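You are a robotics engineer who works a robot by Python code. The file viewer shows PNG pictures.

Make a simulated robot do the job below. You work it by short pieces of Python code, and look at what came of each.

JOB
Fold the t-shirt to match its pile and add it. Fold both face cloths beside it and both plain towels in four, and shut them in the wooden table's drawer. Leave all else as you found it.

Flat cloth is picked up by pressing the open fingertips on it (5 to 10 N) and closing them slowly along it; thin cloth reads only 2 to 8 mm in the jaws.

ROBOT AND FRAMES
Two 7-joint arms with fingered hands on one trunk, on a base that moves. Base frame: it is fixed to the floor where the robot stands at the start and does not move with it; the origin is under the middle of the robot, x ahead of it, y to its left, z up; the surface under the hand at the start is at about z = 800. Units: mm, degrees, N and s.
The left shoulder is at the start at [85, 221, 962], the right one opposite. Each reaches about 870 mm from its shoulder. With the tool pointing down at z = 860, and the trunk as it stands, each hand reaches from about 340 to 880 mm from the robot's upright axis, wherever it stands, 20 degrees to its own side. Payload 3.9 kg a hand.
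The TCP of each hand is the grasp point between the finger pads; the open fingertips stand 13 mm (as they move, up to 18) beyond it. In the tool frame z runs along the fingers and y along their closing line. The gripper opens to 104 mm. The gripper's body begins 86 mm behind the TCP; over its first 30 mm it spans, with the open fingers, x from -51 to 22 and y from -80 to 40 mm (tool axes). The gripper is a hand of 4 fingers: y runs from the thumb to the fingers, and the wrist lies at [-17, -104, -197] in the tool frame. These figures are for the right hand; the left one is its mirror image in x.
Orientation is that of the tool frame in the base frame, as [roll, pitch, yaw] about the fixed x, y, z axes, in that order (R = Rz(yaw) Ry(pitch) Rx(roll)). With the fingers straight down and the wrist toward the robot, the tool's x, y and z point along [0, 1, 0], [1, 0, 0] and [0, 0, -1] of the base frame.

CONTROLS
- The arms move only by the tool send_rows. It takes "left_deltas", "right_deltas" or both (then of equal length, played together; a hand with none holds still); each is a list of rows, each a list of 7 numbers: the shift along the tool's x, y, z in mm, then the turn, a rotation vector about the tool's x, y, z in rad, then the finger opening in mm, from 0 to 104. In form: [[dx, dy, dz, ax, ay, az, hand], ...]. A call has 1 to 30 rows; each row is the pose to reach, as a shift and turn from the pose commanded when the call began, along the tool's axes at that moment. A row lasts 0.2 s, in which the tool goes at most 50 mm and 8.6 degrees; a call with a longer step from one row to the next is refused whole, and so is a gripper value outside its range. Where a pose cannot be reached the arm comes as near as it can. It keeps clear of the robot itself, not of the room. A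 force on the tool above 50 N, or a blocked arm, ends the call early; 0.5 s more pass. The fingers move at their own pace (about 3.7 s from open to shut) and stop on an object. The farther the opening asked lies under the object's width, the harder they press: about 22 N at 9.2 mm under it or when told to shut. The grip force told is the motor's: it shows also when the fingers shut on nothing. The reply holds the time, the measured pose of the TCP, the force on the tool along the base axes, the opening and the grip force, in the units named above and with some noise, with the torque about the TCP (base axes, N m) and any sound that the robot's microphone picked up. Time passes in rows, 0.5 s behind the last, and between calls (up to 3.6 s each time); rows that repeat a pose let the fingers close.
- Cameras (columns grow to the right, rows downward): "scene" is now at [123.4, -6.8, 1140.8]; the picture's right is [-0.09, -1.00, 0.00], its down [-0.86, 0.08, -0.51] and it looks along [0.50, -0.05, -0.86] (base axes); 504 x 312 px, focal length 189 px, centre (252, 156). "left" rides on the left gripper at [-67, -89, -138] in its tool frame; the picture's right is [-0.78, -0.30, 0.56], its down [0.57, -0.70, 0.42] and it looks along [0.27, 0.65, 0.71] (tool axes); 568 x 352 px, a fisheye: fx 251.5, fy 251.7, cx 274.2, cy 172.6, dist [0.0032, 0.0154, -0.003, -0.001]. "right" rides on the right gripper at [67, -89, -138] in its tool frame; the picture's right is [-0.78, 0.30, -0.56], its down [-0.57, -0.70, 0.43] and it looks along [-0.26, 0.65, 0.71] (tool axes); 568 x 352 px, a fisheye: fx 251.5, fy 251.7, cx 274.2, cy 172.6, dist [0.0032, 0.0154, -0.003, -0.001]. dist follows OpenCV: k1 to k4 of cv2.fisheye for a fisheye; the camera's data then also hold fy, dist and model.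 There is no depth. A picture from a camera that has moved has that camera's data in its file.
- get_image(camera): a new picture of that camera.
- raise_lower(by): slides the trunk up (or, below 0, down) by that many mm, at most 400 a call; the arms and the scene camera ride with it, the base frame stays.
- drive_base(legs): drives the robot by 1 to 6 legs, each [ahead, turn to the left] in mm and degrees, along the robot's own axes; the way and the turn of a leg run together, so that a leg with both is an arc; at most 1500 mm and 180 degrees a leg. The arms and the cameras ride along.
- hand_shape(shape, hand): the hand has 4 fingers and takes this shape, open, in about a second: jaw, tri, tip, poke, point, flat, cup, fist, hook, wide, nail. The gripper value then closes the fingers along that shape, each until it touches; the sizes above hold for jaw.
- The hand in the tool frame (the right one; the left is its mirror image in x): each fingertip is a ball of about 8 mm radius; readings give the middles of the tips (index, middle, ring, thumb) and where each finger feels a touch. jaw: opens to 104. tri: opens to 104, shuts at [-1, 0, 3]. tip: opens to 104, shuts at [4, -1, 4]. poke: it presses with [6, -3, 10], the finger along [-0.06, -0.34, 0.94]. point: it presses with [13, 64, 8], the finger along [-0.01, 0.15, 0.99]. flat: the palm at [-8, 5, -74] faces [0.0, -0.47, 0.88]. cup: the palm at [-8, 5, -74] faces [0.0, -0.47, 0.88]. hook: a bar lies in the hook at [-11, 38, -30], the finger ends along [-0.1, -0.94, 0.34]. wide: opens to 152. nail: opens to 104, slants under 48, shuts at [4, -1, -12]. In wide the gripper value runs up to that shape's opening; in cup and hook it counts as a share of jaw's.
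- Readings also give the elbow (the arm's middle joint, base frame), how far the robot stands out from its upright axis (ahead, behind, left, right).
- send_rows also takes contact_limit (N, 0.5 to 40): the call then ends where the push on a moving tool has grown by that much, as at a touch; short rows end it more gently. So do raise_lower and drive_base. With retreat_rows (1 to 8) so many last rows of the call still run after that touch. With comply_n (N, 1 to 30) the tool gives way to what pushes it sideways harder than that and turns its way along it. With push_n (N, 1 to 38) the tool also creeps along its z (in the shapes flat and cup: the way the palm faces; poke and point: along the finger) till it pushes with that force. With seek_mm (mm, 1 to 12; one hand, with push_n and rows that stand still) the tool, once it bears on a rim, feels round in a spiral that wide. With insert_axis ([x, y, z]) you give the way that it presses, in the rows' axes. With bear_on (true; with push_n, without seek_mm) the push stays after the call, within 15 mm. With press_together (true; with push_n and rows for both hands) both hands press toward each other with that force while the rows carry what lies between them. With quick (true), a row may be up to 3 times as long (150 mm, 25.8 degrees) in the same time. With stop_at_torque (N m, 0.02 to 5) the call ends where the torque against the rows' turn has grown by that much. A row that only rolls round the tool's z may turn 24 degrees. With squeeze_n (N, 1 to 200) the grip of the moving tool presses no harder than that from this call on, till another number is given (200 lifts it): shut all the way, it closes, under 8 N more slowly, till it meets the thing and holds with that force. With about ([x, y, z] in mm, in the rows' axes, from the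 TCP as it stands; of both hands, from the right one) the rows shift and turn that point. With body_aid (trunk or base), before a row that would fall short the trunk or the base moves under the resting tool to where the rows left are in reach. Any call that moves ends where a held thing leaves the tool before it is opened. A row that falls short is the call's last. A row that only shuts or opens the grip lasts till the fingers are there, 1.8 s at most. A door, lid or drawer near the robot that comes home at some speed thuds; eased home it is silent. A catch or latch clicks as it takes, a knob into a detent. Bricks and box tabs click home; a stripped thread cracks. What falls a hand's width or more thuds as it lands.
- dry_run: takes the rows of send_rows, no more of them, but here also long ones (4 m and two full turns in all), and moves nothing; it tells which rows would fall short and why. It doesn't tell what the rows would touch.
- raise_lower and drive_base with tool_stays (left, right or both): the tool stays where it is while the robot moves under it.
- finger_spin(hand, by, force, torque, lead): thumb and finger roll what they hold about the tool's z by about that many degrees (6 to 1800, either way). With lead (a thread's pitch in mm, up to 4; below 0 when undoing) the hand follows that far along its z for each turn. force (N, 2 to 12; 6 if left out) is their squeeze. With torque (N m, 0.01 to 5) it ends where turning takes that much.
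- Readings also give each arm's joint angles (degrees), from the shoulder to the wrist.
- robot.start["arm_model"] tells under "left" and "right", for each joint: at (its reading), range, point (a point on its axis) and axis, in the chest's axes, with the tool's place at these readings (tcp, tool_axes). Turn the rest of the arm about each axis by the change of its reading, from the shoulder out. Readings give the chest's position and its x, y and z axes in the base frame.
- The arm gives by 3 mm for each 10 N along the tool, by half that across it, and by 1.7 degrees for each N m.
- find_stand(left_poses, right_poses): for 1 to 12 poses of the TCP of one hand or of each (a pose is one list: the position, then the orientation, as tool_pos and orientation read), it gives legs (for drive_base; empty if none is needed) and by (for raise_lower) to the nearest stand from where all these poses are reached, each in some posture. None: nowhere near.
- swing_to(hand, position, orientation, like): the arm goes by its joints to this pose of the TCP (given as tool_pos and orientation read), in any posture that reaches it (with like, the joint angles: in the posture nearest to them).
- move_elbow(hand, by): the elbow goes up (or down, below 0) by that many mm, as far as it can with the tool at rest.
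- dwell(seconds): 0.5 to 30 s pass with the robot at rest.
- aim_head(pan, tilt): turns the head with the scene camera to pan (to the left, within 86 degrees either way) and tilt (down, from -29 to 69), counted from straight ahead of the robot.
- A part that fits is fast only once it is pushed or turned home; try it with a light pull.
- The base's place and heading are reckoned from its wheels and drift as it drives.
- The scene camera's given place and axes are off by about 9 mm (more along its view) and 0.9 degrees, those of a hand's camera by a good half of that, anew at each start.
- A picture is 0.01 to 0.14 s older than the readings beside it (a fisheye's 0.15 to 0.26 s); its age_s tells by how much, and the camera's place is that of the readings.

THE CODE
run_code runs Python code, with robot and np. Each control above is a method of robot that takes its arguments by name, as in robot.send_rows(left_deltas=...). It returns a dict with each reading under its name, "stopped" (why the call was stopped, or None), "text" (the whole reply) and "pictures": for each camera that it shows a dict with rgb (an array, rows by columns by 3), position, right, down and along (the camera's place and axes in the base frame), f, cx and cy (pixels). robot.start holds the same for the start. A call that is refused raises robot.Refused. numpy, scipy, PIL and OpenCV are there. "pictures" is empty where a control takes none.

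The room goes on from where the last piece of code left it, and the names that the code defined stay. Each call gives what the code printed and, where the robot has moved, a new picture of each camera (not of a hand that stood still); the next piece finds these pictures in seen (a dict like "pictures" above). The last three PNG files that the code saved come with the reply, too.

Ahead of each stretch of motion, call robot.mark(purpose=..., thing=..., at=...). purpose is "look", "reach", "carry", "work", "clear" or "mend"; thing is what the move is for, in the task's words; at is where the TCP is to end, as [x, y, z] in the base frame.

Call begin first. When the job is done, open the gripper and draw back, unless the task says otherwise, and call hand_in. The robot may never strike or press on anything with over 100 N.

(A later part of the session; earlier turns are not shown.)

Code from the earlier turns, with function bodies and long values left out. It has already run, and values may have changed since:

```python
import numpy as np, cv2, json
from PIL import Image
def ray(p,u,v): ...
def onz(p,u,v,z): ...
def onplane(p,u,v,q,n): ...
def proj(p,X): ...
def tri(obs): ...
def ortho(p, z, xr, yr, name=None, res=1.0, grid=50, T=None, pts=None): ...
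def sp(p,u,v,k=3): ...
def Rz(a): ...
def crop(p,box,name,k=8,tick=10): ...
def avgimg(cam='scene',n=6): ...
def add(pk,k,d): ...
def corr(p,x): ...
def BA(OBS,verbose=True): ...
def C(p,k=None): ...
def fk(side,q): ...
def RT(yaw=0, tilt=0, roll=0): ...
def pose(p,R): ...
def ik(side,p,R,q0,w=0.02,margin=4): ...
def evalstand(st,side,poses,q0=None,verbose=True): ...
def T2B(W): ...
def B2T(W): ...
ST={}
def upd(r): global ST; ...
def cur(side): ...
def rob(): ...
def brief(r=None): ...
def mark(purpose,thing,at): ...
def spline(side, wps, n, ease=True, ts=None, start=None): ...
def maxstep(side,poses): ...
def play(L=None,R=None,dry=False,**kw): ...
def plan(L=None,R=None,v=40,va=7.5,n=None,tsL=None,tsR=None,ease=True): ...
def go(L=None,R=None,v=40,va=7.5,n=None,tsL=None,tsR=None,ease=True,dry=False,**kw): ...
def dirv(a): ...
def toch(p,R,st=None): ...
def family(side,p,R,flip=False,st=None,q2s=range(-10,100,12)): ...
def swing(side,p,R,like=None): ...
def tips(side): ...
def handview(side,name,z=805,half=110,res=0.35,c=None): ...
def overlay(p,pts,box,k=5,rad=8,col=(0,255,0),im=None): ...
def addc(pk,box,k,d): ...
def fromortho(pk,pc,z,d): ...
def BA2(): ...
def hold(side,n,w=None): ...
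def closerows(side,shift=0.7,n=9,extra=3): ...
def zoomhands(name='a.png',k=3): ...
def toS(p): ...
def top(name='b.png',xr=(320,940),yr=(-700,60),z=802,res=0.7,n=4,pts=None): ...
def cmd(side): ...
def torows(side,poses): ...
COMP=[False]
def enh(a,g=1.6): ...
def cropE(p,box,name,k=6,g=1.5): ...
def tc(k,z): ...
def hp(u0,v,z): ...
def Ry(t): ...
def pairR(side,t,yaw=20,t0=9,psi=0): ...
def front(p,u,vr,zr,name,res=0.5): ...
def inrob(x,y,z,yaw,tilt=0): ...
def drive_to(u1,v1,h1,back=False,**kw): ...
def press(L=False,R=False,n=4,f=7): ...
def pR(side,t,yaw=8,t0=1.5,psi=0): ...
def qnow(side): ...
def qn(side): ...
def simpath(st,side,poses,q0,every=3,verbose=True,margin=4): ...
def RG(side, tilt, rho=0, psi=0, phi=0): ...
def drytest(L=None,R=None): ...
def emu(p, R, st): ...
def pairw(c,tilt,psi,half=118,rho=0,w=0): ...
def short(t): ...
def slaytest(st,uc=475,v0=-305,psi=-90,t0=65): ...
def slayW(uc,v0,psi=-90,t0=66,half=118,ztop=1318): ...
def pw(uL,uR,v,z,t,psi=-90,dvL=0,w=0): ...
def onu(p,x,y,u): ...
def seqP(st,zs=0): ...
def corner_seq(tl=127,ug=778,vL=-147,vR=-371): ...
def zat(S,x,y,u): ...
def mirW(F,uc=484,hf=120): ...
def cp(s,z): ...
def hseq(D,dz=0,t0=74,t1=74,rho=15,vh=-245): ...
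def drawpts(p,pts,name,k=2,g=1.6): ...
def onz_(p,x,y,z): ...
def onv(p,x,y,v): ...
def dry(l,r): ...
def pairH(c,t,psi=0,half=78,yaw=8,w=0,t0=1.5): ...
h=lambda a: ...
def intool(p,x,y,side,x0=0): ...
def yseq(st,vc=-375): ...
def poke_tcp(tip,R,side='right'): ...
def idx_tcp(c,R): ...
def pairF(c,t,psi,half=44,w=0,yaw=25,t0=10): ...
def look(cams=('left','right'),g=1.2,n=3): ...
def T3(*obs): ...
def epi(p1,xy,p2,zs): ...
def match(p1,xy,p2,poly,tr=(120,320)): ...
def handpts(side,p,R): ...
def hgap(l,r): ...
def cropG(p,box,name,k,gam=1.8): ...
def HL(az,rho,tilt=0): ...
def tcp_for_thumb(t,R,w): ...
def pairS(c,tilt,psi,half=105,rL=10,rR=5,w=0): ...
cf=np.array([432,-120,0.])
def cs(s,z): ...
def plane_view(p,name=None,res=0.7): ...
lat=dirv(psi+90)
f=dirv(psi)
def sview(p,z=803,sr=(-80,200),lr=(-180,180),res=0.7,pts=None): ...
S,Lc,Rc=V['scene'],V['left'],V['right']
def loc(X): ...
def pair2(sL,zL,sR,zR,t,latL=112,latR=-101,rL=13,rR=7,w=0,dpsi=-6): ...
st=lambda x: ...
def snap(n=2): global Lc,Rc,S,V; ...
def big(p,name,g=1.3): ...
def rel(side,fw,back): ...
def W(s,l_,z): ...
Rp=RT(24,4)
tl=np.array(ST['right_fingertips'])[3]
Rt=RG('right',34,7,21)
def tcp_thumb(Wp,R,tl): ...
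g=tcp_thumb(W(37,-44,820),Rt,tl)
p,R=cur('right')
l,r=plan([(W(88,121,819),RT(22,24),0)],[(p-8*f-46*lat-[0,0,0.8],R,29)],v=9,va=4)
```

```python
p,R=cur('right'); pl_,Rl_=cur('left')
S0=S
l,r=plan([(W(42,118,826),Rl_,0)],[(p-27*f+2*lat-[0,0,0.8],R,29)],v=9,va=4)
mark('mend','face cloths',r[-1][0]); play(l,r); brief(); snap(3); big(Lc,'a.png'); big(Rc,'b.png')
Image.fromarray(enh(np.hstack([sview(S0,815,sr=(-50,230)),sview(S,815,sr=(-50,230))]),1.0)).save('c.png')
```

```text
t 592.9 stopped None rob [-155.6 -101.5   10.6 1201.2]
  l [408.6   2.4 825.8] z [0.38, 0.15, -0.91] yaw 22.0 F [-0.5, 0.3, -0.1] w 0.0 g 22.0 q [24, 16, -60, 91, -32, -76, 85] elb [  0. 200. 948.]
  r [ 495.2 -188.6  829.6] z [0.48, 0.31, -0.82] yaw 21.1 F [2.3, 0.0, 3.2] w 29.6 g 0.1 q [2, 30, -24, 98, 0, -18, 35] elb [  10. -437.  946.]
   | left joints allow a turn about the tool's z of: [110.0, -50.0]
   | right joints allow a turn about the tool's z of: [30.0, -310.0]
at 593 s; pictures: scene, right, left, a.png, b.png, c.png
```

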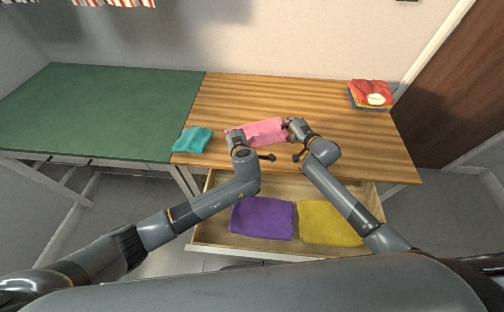

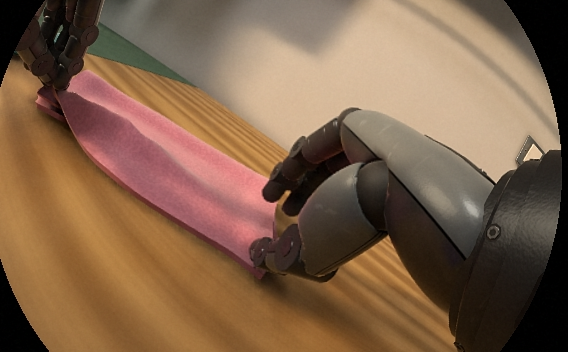

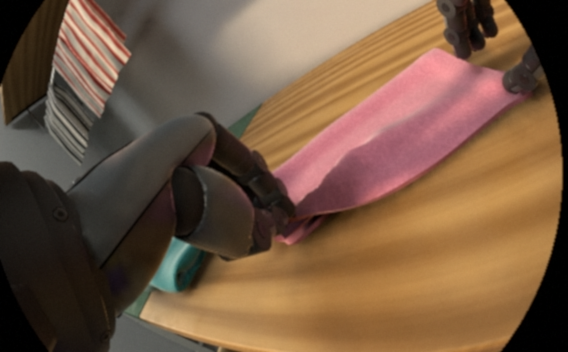

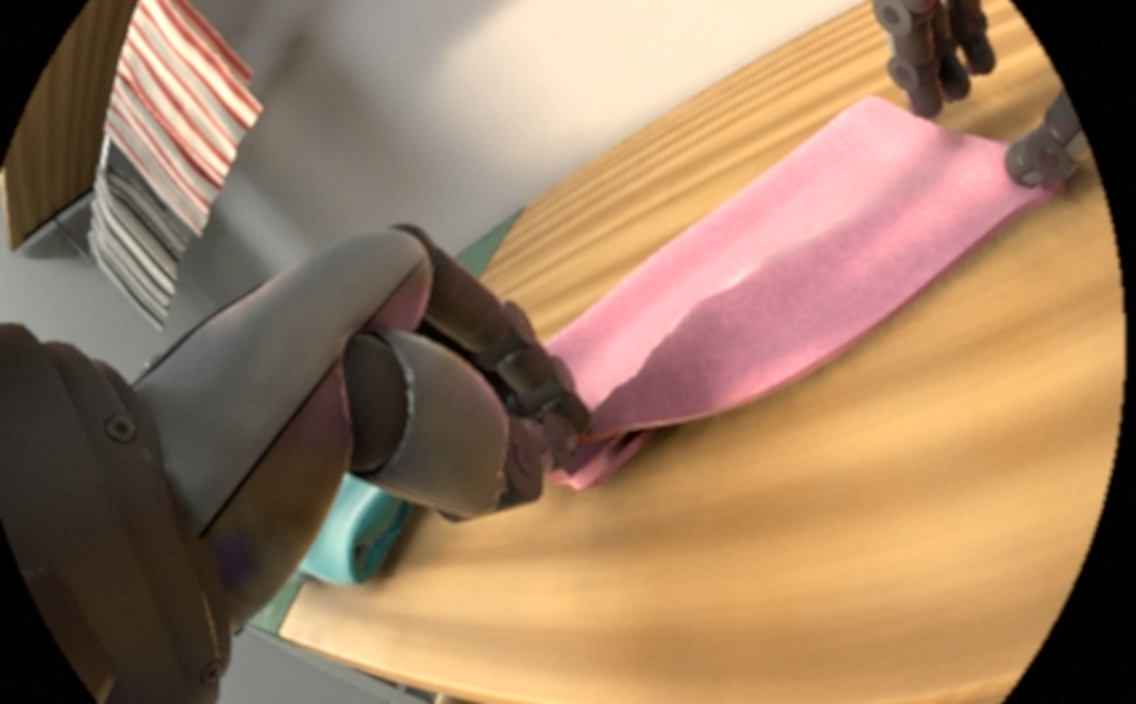

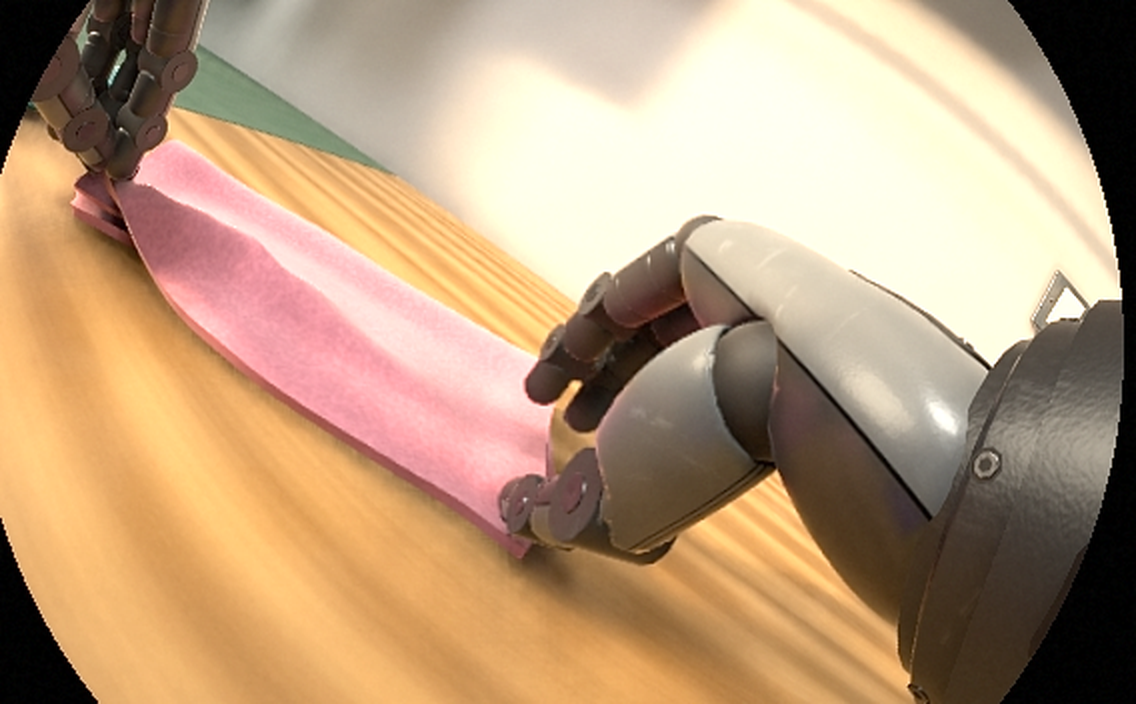

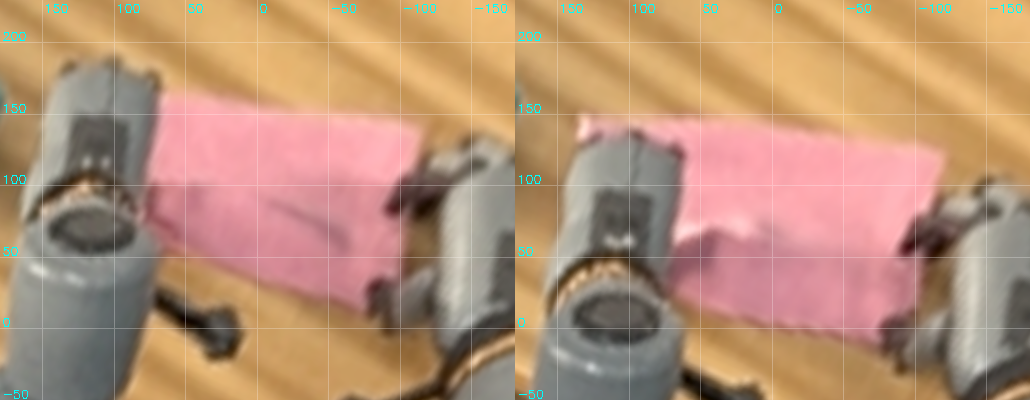

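```python
for xy in ((262,278),(230,250),(180,222),(130,188),(90,155)): print('top edge',loc(onz_(Rc,*xy,803)))
for xy in ((288,244),(310,233),(325,217)): print('bottom edge L',loc(onz_(Lc,*xy,803)))
print('side',loc(onz_(Rc,274,230,812)))
tip=loc(onz_(Rc,262,278,803)); e=loc(onz_(Rc,230,250,803))
latT=tip[1]+20; s_edge=np.interp(latT,[tip[1],e[1]],[tip[0],e[0]]); sT=s_edge+34-28
print(latT,s_edge,sT)
p,R=cur('right'); Rp=RT(20,3)
mark('mend','face cloths',W(sT,latT,821))
go(R=[(p+[0,0,18],R,32),(W(sT+2,latT-3,846),RG('right',10,2,20),40),(W(sT,latT,821),Rp,40)],v=14,va=6)
press(False,True,4,7); brief()
rows=closerows('right',0.4,9)
play(None,rows,push_n=7)
if ST['stopped']: play(None,hold('right',4,0),push_n=7)
brief(); snap(); big(Lc,'a.png'); big(Rc,'b.png')
```

```text
top edge [-6, -95, 803]
top edge [10, -72, 803]
top edge [15, -35, 803]
top edge [23, 4, 803]
top edge [33, 43, 803]
bottom edge L [41, 125, 803]
bottom edge L [36, 106, 803]
bottom edge L [40, 91, 803]
side [45, -106, 812]
-75 7.913043478260869 13.913043478260867
t 596.4 stopped None rob [-155.6 -101.5   10.6 1201.2]
  l [408.5   2.5 825.7] z [0.38, 0.15, -0.91] yaw 22.0 F [-0.4, 0.4, -0.2] w 0.0 g 21.9 q [24, 16, -60, 91, -32, -76, 85] elb [  0. 200. 948.]
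  r [ 481.6 -177.9  818.4] z [0.05, 0.02, -1.0] yaw 20.1 F [1.6, -1.3, 4.9] w 41.4 g 0.0 q [20, 38, -35, 100, 20, -59, 35] elb [ 101. -442.  987.]
   | left_mean force: [-0.47, 0.46, -0.21]
   | right_mean force: [1.71, -1.08, 3.95]
   | right joints allow a turn about the tool's z of: [30.0, -130.0]
t 599.5 stopped None rob [-155.6 -101.5   10.6 1201.4]
  l [407.9   2.5 826.2] z [0.38, 0.15, -0.91] yaw 22.0 F [-0.5, 0.4, -0.3] w 0.0 g 22.1 q [24, 16, -60, 91, -32, -76, 85] elb [  0. 200. 948.]
  r [ 487.9 -174.6  819.2] z [0.05, 0.02, -1.0] yaw 20.2 F [0.4, -1.7, 8.0] w 6.7 g 22.4 q [21, 37, -35, 99, 21, -59, 35] elb [ 107. -438.  988.]
   | left_mean force: [-0.44, 0.45, -0.2]
   | right_mean force: [0.37, -1.57, 8.02]
   | right joints allow a turn about the tool's z of: [30.0, -120.0]
at 600 s; pictures: scene, right, a.png, b.png
```

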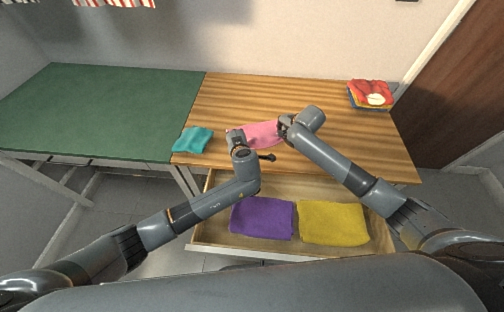

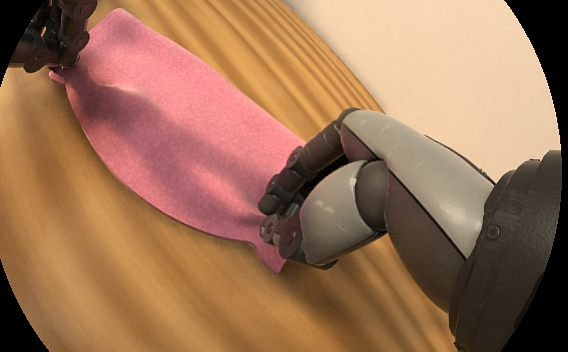

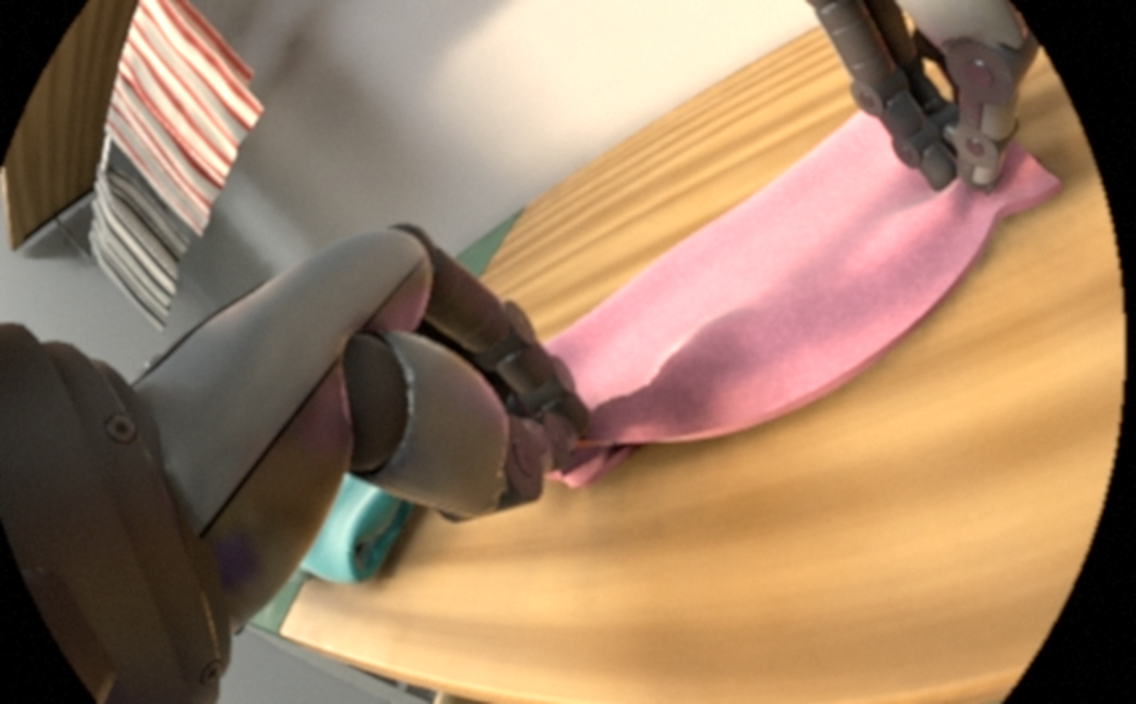

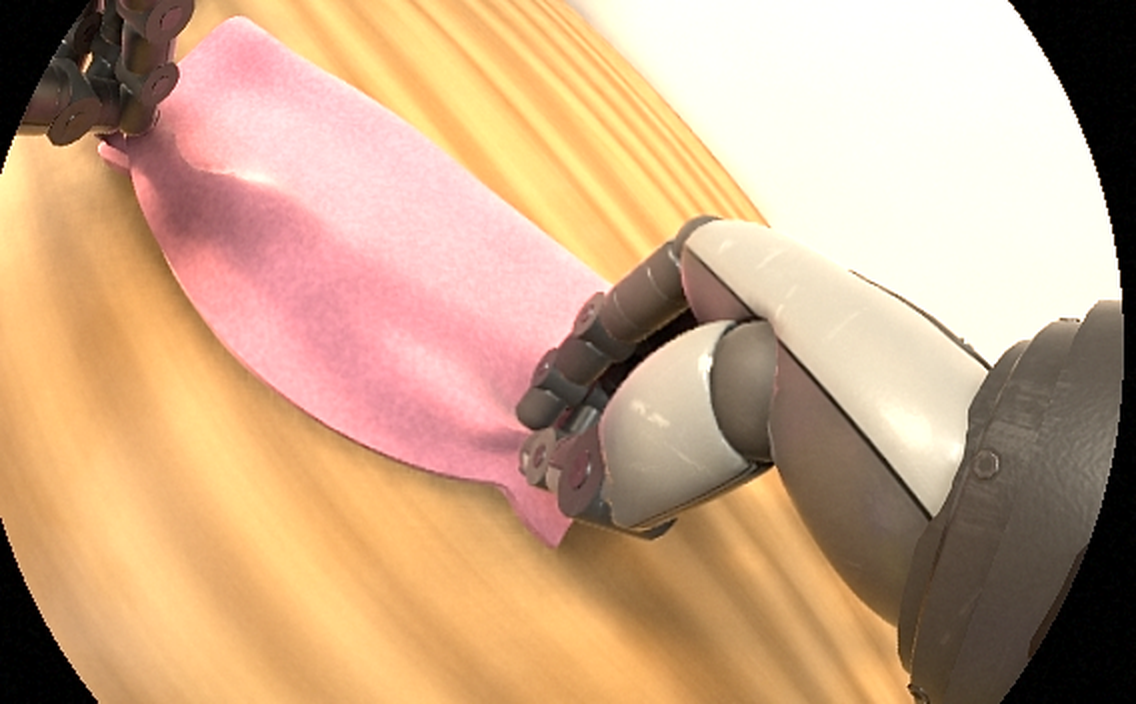

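```python
COMP[0]=True
l,r=plan([(W(72,120,860),RT(22,18),0)],[(W(48,-80,860),RT(21,10),0)],v=10,va=4)
mark('mend','face cloths',r[-1][0]); play(l,r); COMP[0]=False
brief(); snap(); big(Lc,'a.png'); big(Rc,'b.png')
```

```text
STOPPED stopped in row 5 (right hand): the held thing left the tool; the commanded pose is now the measured one
t 600.9 stopped stopped in row 5 (right hand): the held thing left the tool; the commanded pose is now the measured one rob [-155.6 -101.5   10.6 1201.2]
  l [427.5  14.1 849. ] z [0.31, 0.12, -0.94] yaw 22.1 F [-0.1, 0.2, -0.3] w 0.0 g 21.8 q [27, 16, -55, 92, -24, -78, 78] elb [ 15. 200. 956.]
  r [ 505.9 -169.3  846.2] z [0.11, 0.04, -0.99] yaw 20.7 F [1.0, -0.8, -0.3] w 0.0 g 8.7 q [22, 38, -34, 100, 20, -58, 34] elb [ 113. -437.  992.]
   | left joints allow a turn about the tool's z of: [250.0, -50.0]
   | right joints allow a turn about the tool's z of: [20.0, -130.0]
   | stopped in row 5 (right hand): the held thing left the tool; the commanded pose is now the measured one
at 601 s; pictures: scene, right, left, a.png, b.png
```

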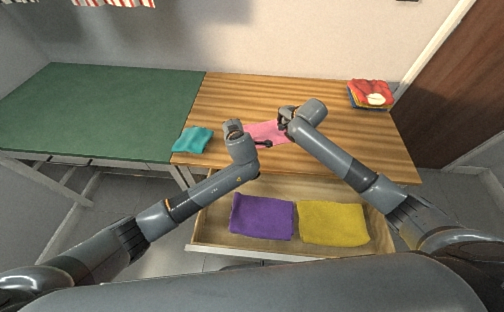

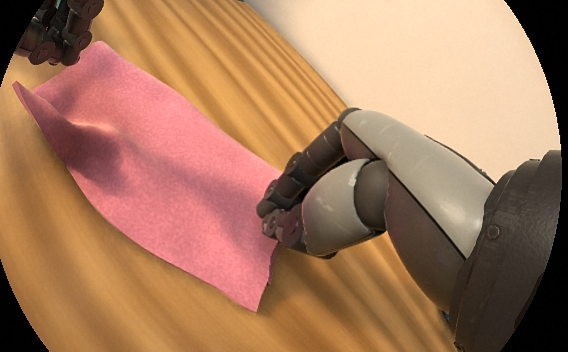

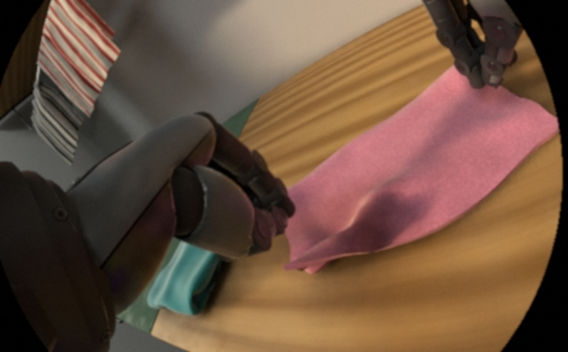

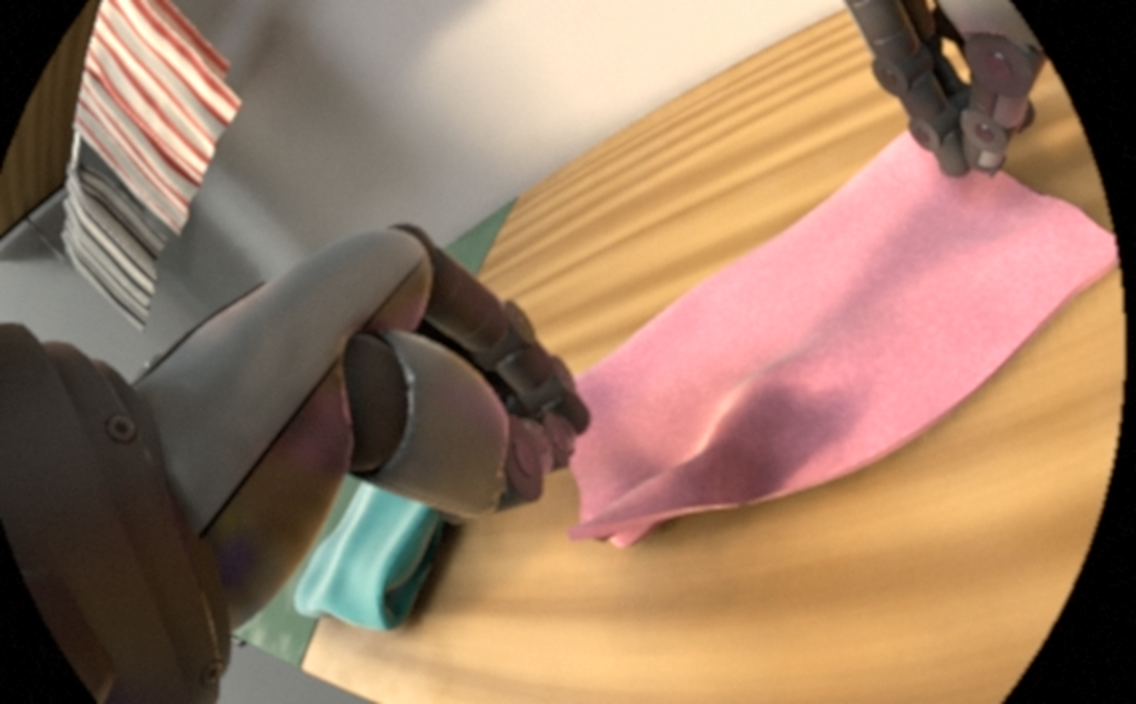

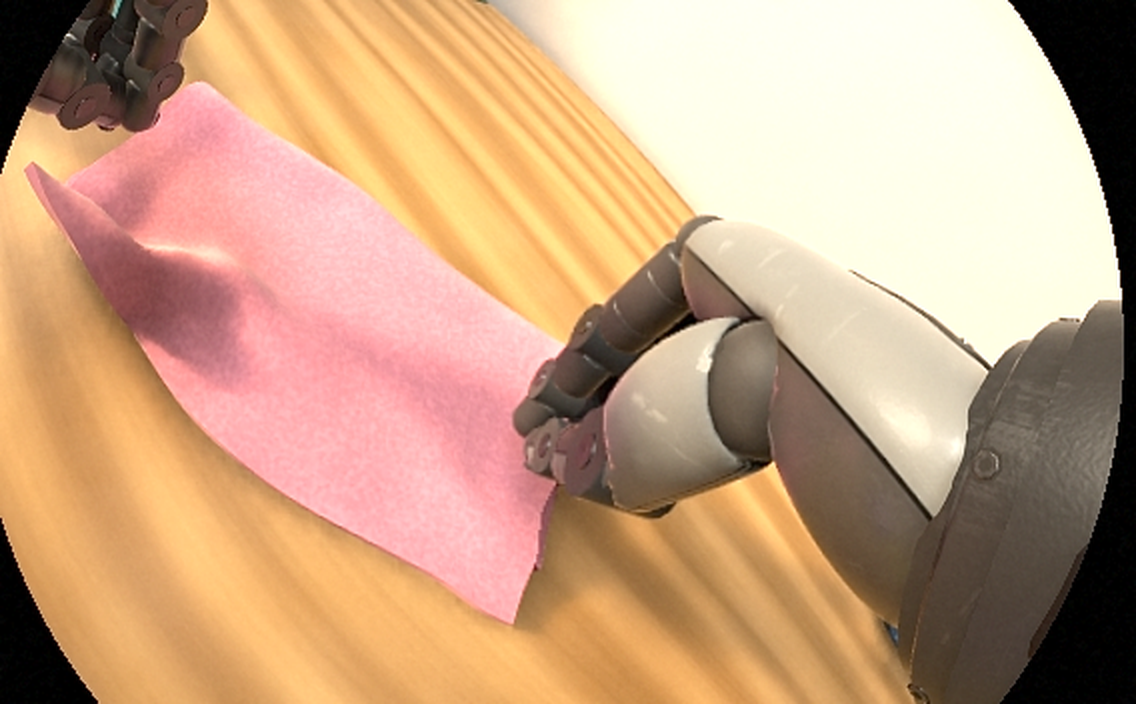

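```python
snap(3)
a=ortho(Lc,808,(330,640),(-260,120),None,T=T2B,res=0.7); b=ortho(Rc,808,(330,640),(-260,120),None,T=T2B,res=0.7)
Image.fromarray(enh(np.hstack([a,b]),1.15)).save('a.png'); ortho(S,808,(280,640),(-260,280),'b.png',T=T2B,res=0.6)
print('C',onz_(Rc,257,312,803).round(),'D',onz_(Rc,270,286,803).round(),'A',T3((Lc,285,267),(Rc,14,82)),'B',onz_(Lc,311,274,806).round())
print('tubeL',onz_(Rc,100,41,822).round(),'tubeR',onz_(Lc,455,67,822).round())
for t in (42,50):
  for vc in (-110,-70):
    a=pairS((305,vc,801),t,0,110,rL=15,rR=10,w=54); b=pairS((255,vc,850),t,0,110,rL=15,rR=10,w=54)
    l,r=plan([b[0],a[0]],[b[1],a[1]]); print(t,vc,dry(l,r)[:200],simpath(rob(),'left',l,qn('left'),verbose=False)[2].round(),simpath(rob(),'right',r,qn('right'),verbose=False)[2].round())
```

```text
C [ 473. -215.  803.] D [ 498. -211.  803.] A (array([406.,  23., 824.]), [2.3, 2.3]) B [405.   9. 806.]
tubeL [497.  59. 822.] tubeR [ 564. -153.  822.]
42 -110 right hand would fall short: row 10, 11, 12, 13, 14 (row 10: the arm would meet the robot's body; short by 3.0 mm and 4.0 degrees; another posture of  [ 10.  44. -66. 101. -76. -40. 128.] [-45. -16. -11. 111. -52.  11.  43.]
42 -70 every row is in reach [  7.  49. -61. 102. -81. -35. 135.] [-30.  27. -29. 109. -96. -30. 121.]
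50 -110 every row is in reach [ 15.  45. -72.  96. -87. -48. 140.] [-45. -19. -10. 108. -39.  21.  26.]
50 -70 every row is in reach [ 12.  50. -67.  97. -92. -45. 146.] [ -26.   32.  -33.  104. -107.  -39.  135.]
at 601 s; pictures: scene, a.png, b.png
```

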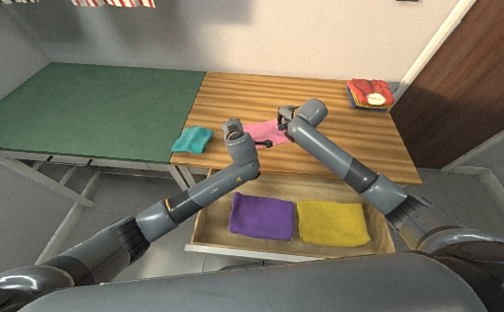

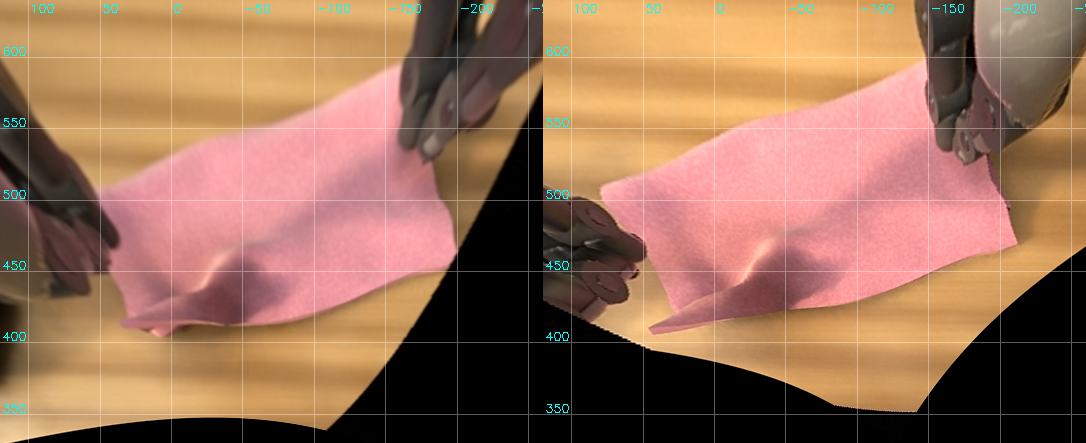

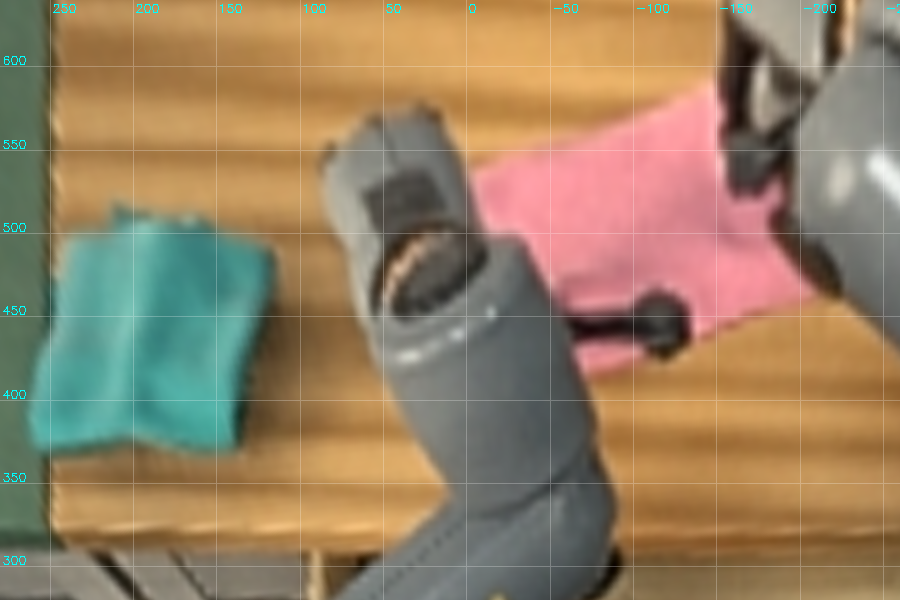

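```python
def rigid(X,m0,m1,a): 
    X=np.array(X,float); d=X[:2]-np.array(m0,float); c,s_=np.cos(np.radians(a)),np.sin(np.radians(a))
    return np.array([m1[0]+c*d[0]-s_*d[1],m1[1]+s_*d[0]+c*d[1],X[2]])
m0=np.array([429,-98.]); m1=np.array([288,-70.]); ang=-19
pL=np.array([470,12,826.]); pR_=np.array([535,-160,829.])
mark('mend','face cloths',pL)
go(L=[((455,12,850),RT(20,6),12),(pL,RT(20,2),12)],R=[((525,-163,850),RT(20,4),12),(pR_,RT(20,2),12)],v=12)
press(True,True,4,3.5); brief()
pL=cur('left')[0]; pR_=cur('right')[0]
n=14; ts=np.arange(1,n+1)/n; ts=0.45*ts+0.55*(0.5-0.5*np.cos(np.pi*ts))
l=[(rigid(pL,m0,m0+t*(m1-m0),ang*t),RT(20+ang*t,2),12) for t in ts]; r=[(rigid(pR_,m0,m0+t*(m1-m0),ang*t),RT(20+ang*t,2),12) for t in ts]
d=dry(l,r); print(d,l[-1][0],r[-1][0])
if d.startswith('every'):
    mark('mend','face cloths',l[-1][0]); play(l,r,push_n=3.5); brief(); snap(); big(Lc,'a.png'); big(Rc,'b.png'); ortho(S,806,(200,560),(-300,200),'c.png',T=T2B,res=0.6)
```

```text
t 604.3 stopped None rob [-155.6 -101.5   10.6 1201.5]
  l [470.2  11.9 820.1] z [0.04, 0.01, -1.0] yaw 20.0 F [-0.6, 0.2, 0.0] w 12.6 g 0.1 q [38, 12, -50, 78, 1, -76, 68] elb [ 69. 179. 987.]
  r [ 535.2 -160.2  823.1] z [0.03, 0.01, -1.0] yaw 19.7 F [0.7, -0.8, 1.0] w 12.9 g 0.0 q [30, 33, -36, 87, 25, -58, 32] elb [ 145. -406. 1001.]
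   | left_mean force: [-0.37, 0.09, -0.12]
   | right_mean force: [1.14, -0.68, 0.09]
   | left joints allow a turn about the tool's z of: [120.0, -30.0]
   | right joints allow a turn about the tool's z of: [20.0, -90.0]
every row is in reach [362.7  20.5 820.1] [ 368.1 -163.4  823.1]
t 607.8 stopped None rob [-155.6 -101.5   10.6 1201.5]
  l [363.3  20.4 815.1] z [0.04, -0.0, -1.0] yaw 0.9 F [0.9, -0.2, 4.7] w 9.2 g 0.7 q [22, 27, -52, 107, 3, -72, 54] elb [-18. 252. 961.]
  r [ 368.4 -164.   819.8] z [0.04, 0.0, -1.0] yaw 1.3 F [2.5, 0.3, 3.9] w 10.0 g 1.1 q [5, 31, -38, 118, -5, -78, 58] elb [  23. -433.  948.]
   | left joints allow a turn about the tool's z of: [230.0, -20.0]
   | right joints allow a turn about the tool's z of: [20.0, -250.0]
at 608 s; pictures: scene, right, left, a.png, b.png, c.png
```

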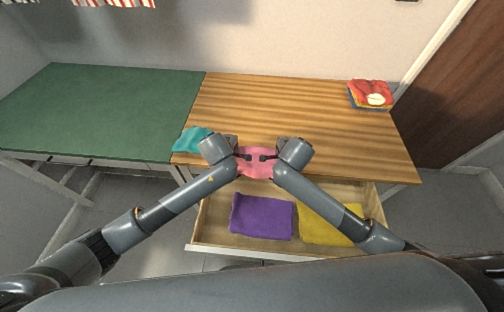

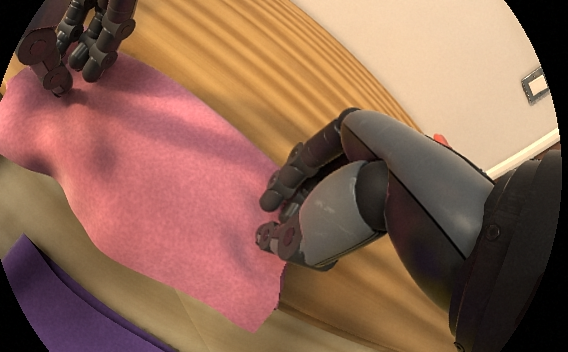

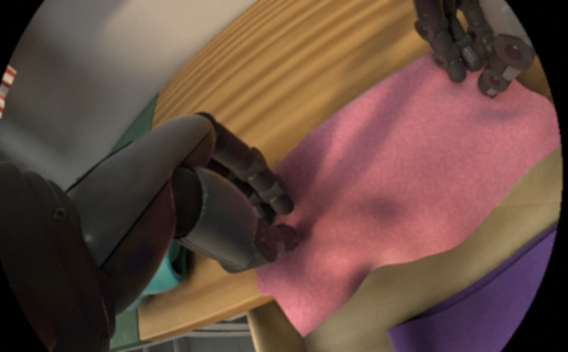

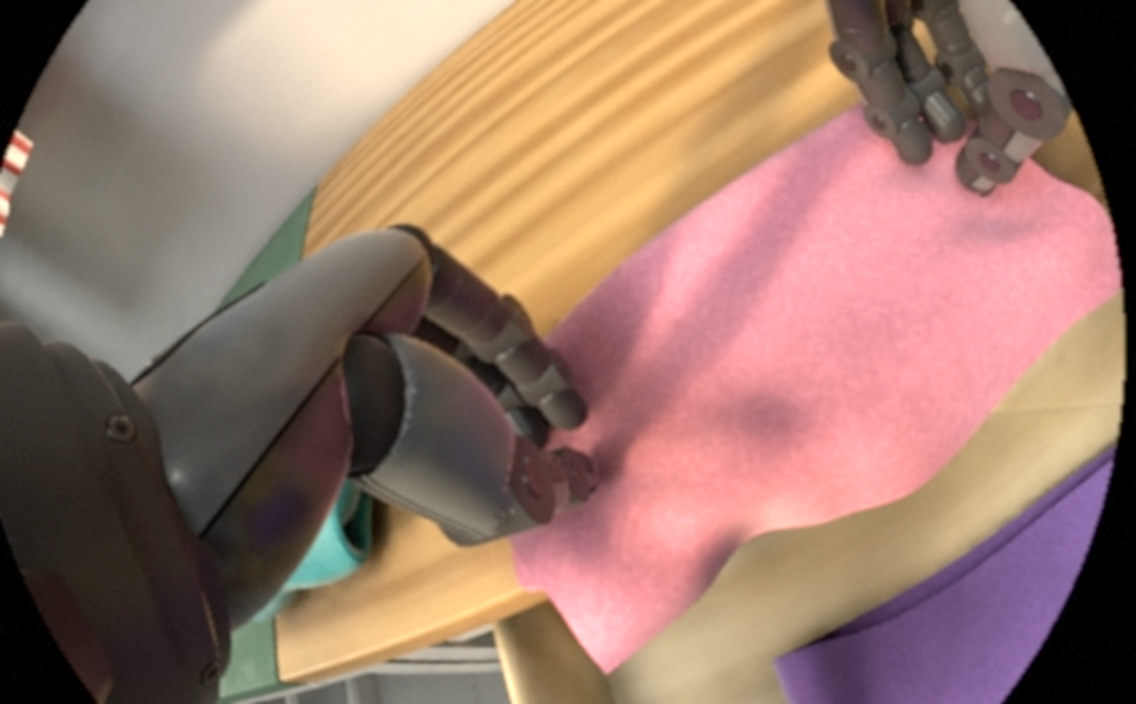

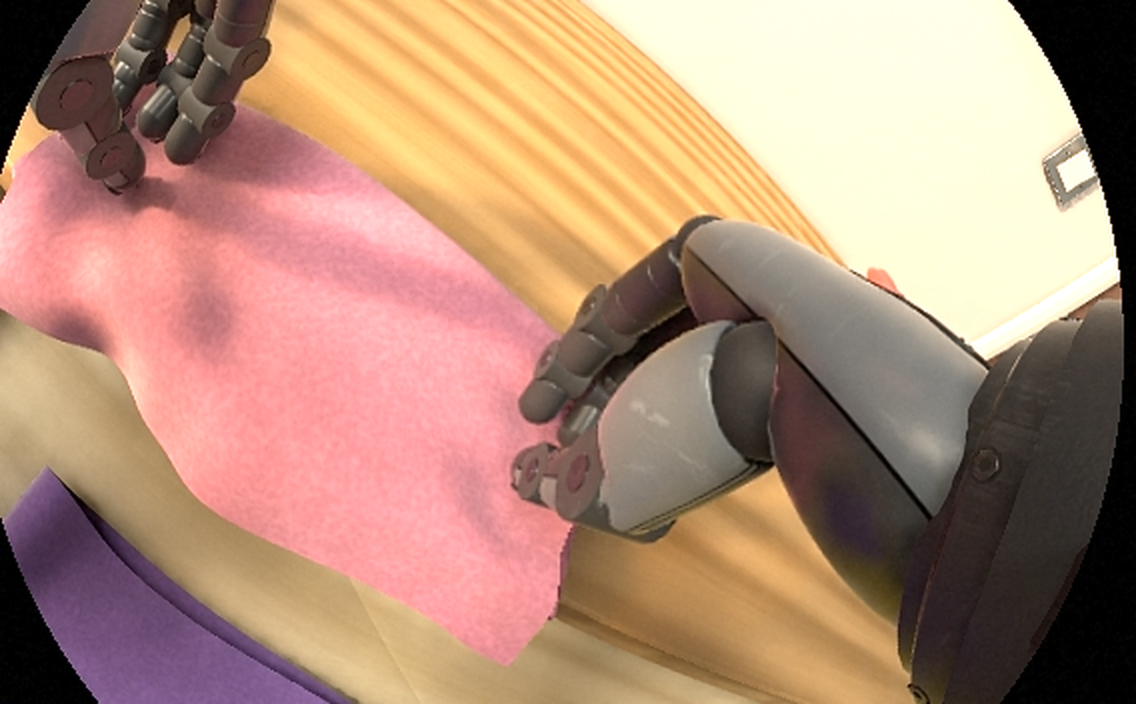

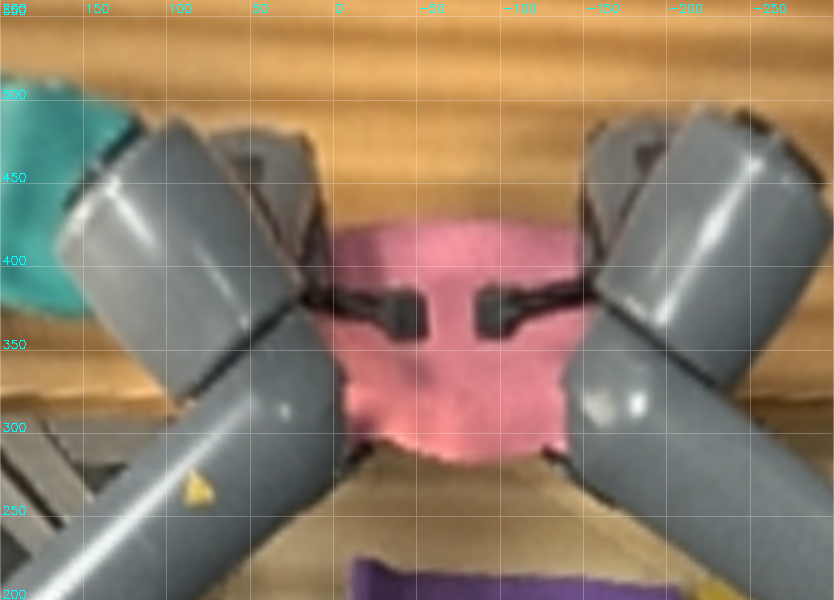

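```python
L1c,R1c=Lc,Rc
A_=onz_(Lc,305,336,803); C_=onz_(Rc,255,333,799); print(A_.round(),C_.round(),onz_(Rc,277,309,802).round())
RgL=RG('left',47,14,0); RgR=RG('right',47,10,0)
preL=np.array([252,A_[1]-14,812]); preR=np.array([252,C_[1]+16,812])
L=[((350,26,848),RG('left',6,3,1),16),((282,preL[1],852),RG('left',30,10,0),42),(preL,RgL,50)]
R=[((355,-170,851),RG('right',6,3,1),16),((282,preR[1],852),RG('right',30,8,0),42),(preR,RgR,50)]
l,r=plan(L,R,v=18,va=6,tsL=[.25,.68,1],tsR=[.25,.68,1])
d=dry(l,r); print(len(l),d,hgap(l,r))
l2,r2=plan(L+[(preL+[55,0,-10],RgL,50)],R+[(preR+[55,0,-10],RgR,50)]); d2=dry(l2,r2); print(d2)
if d.startswith('every') and d2.startswith('every'):
    mark('reach','face cloths',preL); COMP[0]=True; play(l,r); COMP[0]=False; brief(); snap(3); big(Lc,'a.png'); big(Rc,'b.png'); ortho(S,803,(200,560),(-300,200),'c.png',T=T2B,res=0.6)
```

```text
[285.  33. 803.] [ 300. -190.  799.] [ 321. -198.  802.]
15 every row is in reach [56, 62, 68, 74, 80, 86, 91, 96, 101, 106, 109, 113, 116, 118, 119]
every row is in reach
t 611.4 stopped None rob [-155.6 -101.5   10.6 1201.5]
  l [251.2  18.4 812.7] z [0.71, -0.24, -0.66] yaw 0.3 F [-0.3, -0.1, -0.3] w 48.8 g 0.0 q [-17, 37, -41, 107, -110, -24, 141] elb [-224.  271.  966.]
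  r [ 251.1 -173.4  811.9] z [0.72, 0.18, -0.67] yaw 0.1 F [1.6, -0.4, -0.7] w 49.2 g 0.0 q [-28, 40, -43, 111, -98, -48, 127] elb [-134. -492.  989.]
   | left joints allow a turn about the tool's z of: [180.0, -60.0]
   | right joints allow a turn about the tool's z of: [80.0, -340.0]
at 611 s; pictures: scene, right, left, a.png, b.png, c.png
```

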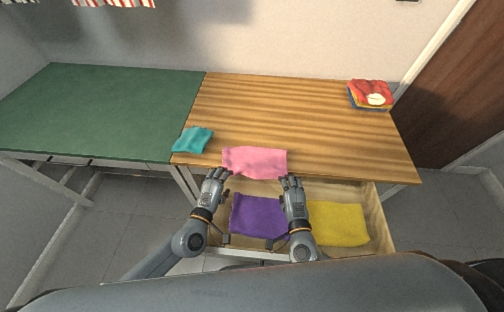

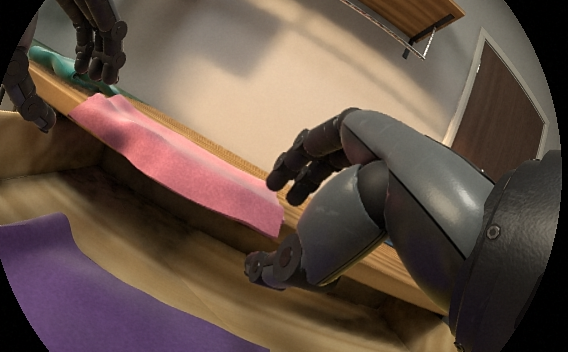

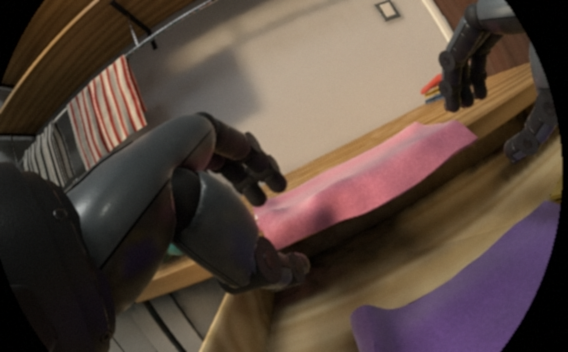

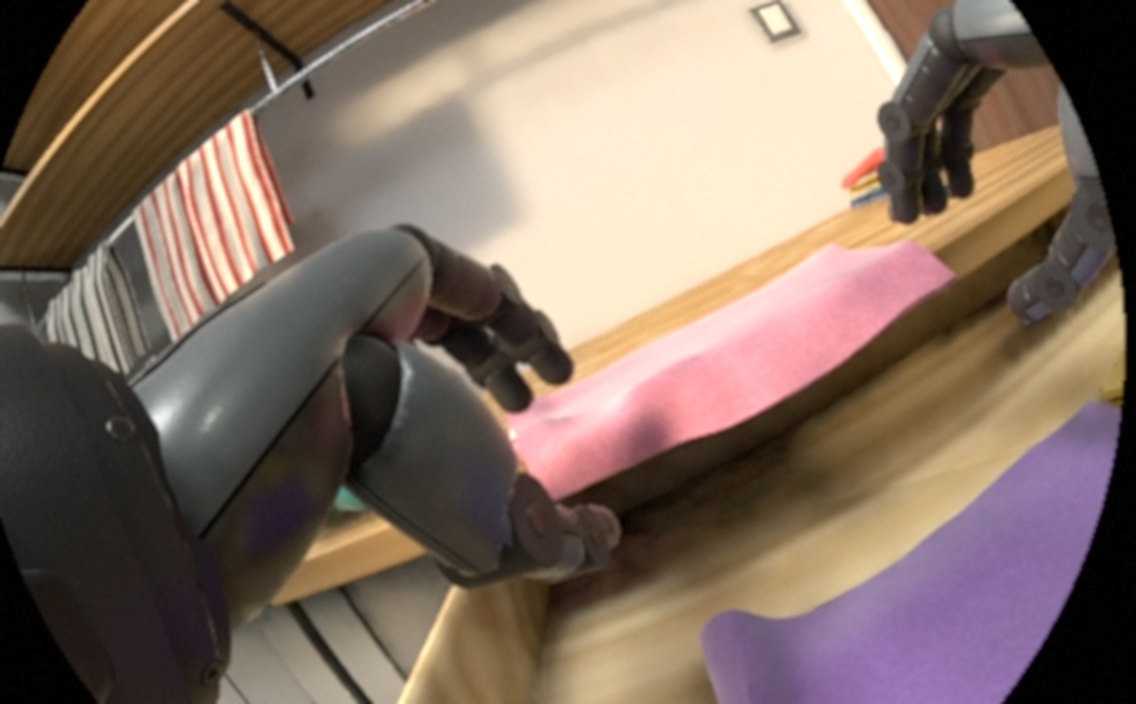

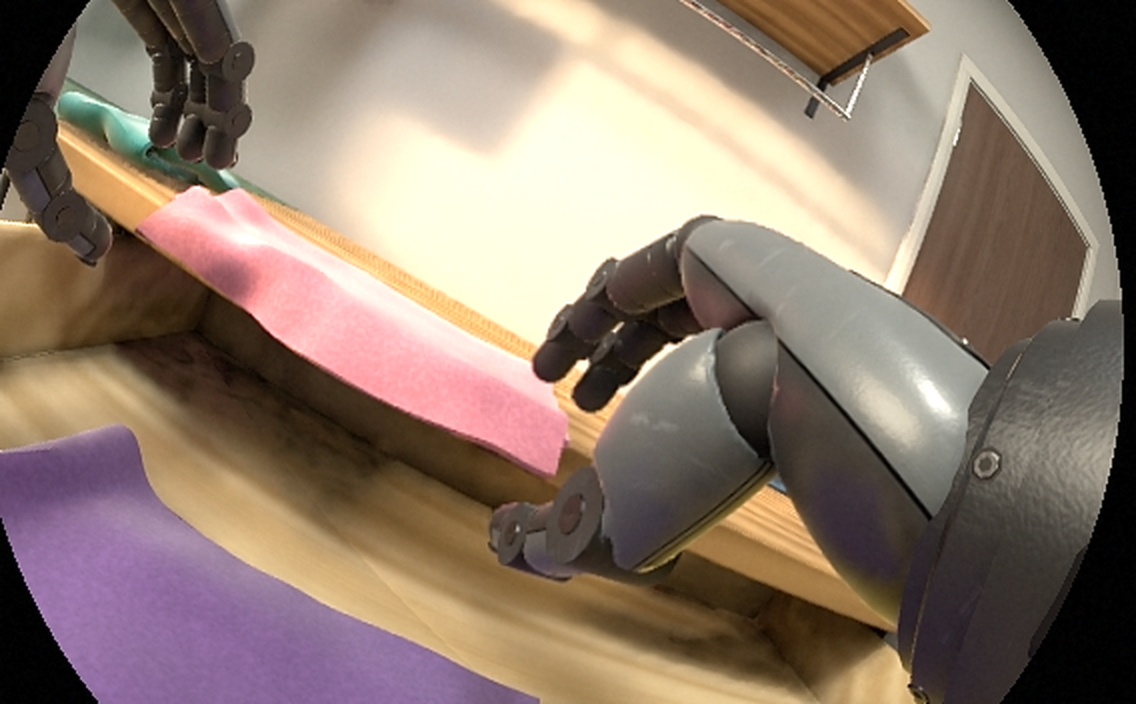

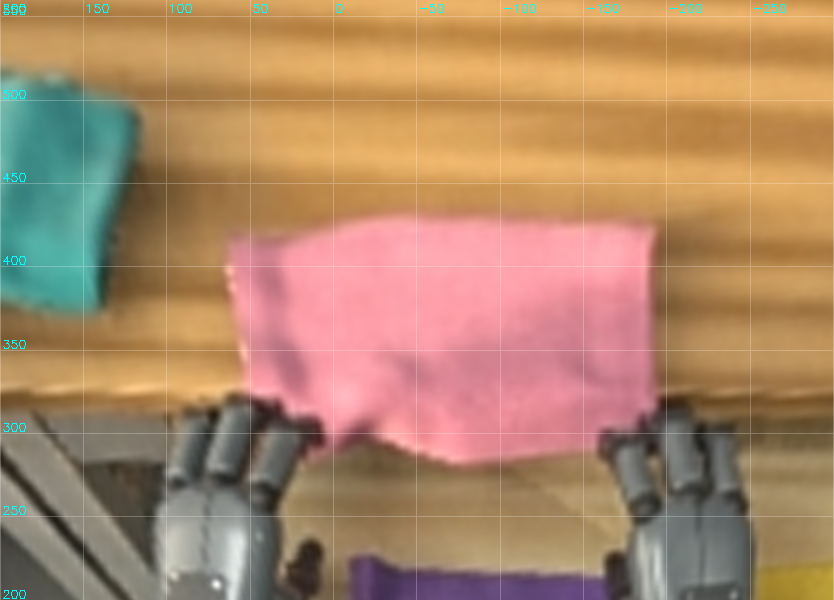

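```python
print('A',T3((L1c,305,336),(Lc,277,251)),T3((L1c,305,336),(Rc,69,116)))
print('C',T3((R1c,255,333),(Rc,278,239)),T3((R1c,255,333),(Lc,477,138)))
print('D',T3((R1c,277,309),(Rc,284,219)))
edgeL1=[(305,336),(330,318),(350,300),(362,280),(373,269),(410,262),(455,248)]
for xy in ((290,245),(310,235),(330,227),(360,216)): print('edge',match(Lc,xy,L1c,edgeL1,(100,300)))
edgeR1=[(255,333),(225,318),(180,290),(110,257)]
for xy in ((260,231),(240,221),(200,205)): print('edgeR',match(Rc,xy,R1c,edgeR1,(100,300)))
print('table edge',T3((L1c,248,309),(Lc,228,293)))
print(tips('left').round(),tips('right').round())
cropE(Lc,(230,170,380,290),'a.png',7,1.3)
```

```text
A (array([287.,  40., 782.]), [3.8, 3.8]) (array([288.,  36., 792.]), [3.3, 3.3])
C (array([ 301., -196.,  789.]), [0.1, 0.1]) (array([ 304., -202.,  775.]), [1.2, 1.2])
D (array([ 320., -196.,  805.]), [0.4, 0.4])
edge (array([293.,  25., 778.]), np.float64(0.2))
edge (array([299.,   6., 776.]), np.float64(0.6))
edge (array([312., -14., 770.]), np.float64(0.3))
edge (array([303., -43., 769.]), np.float64(0.4))
edgeR (array([ 302., -178.,  788.]), np.float64(0.4))
edgeR (array([ 304., -158.,  787.]), np.float64(0.6))
edgeR (array([ 304., -120.,  782.]), np.float64(0.8))
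table edge (array([338., 125., 736.]), [1.8, 1.8])
[[274.   7. 835.]
 [279.  28. 833.]
 [279.  50. 831.]
 [231.  18. 787.]] [[ 275. -163.  834.]
 [ 278. -184.  831.]
 [ 278. -205.  831.]
 [ 230. -173.  787.]]
at 611 s; pictures: a.png
```

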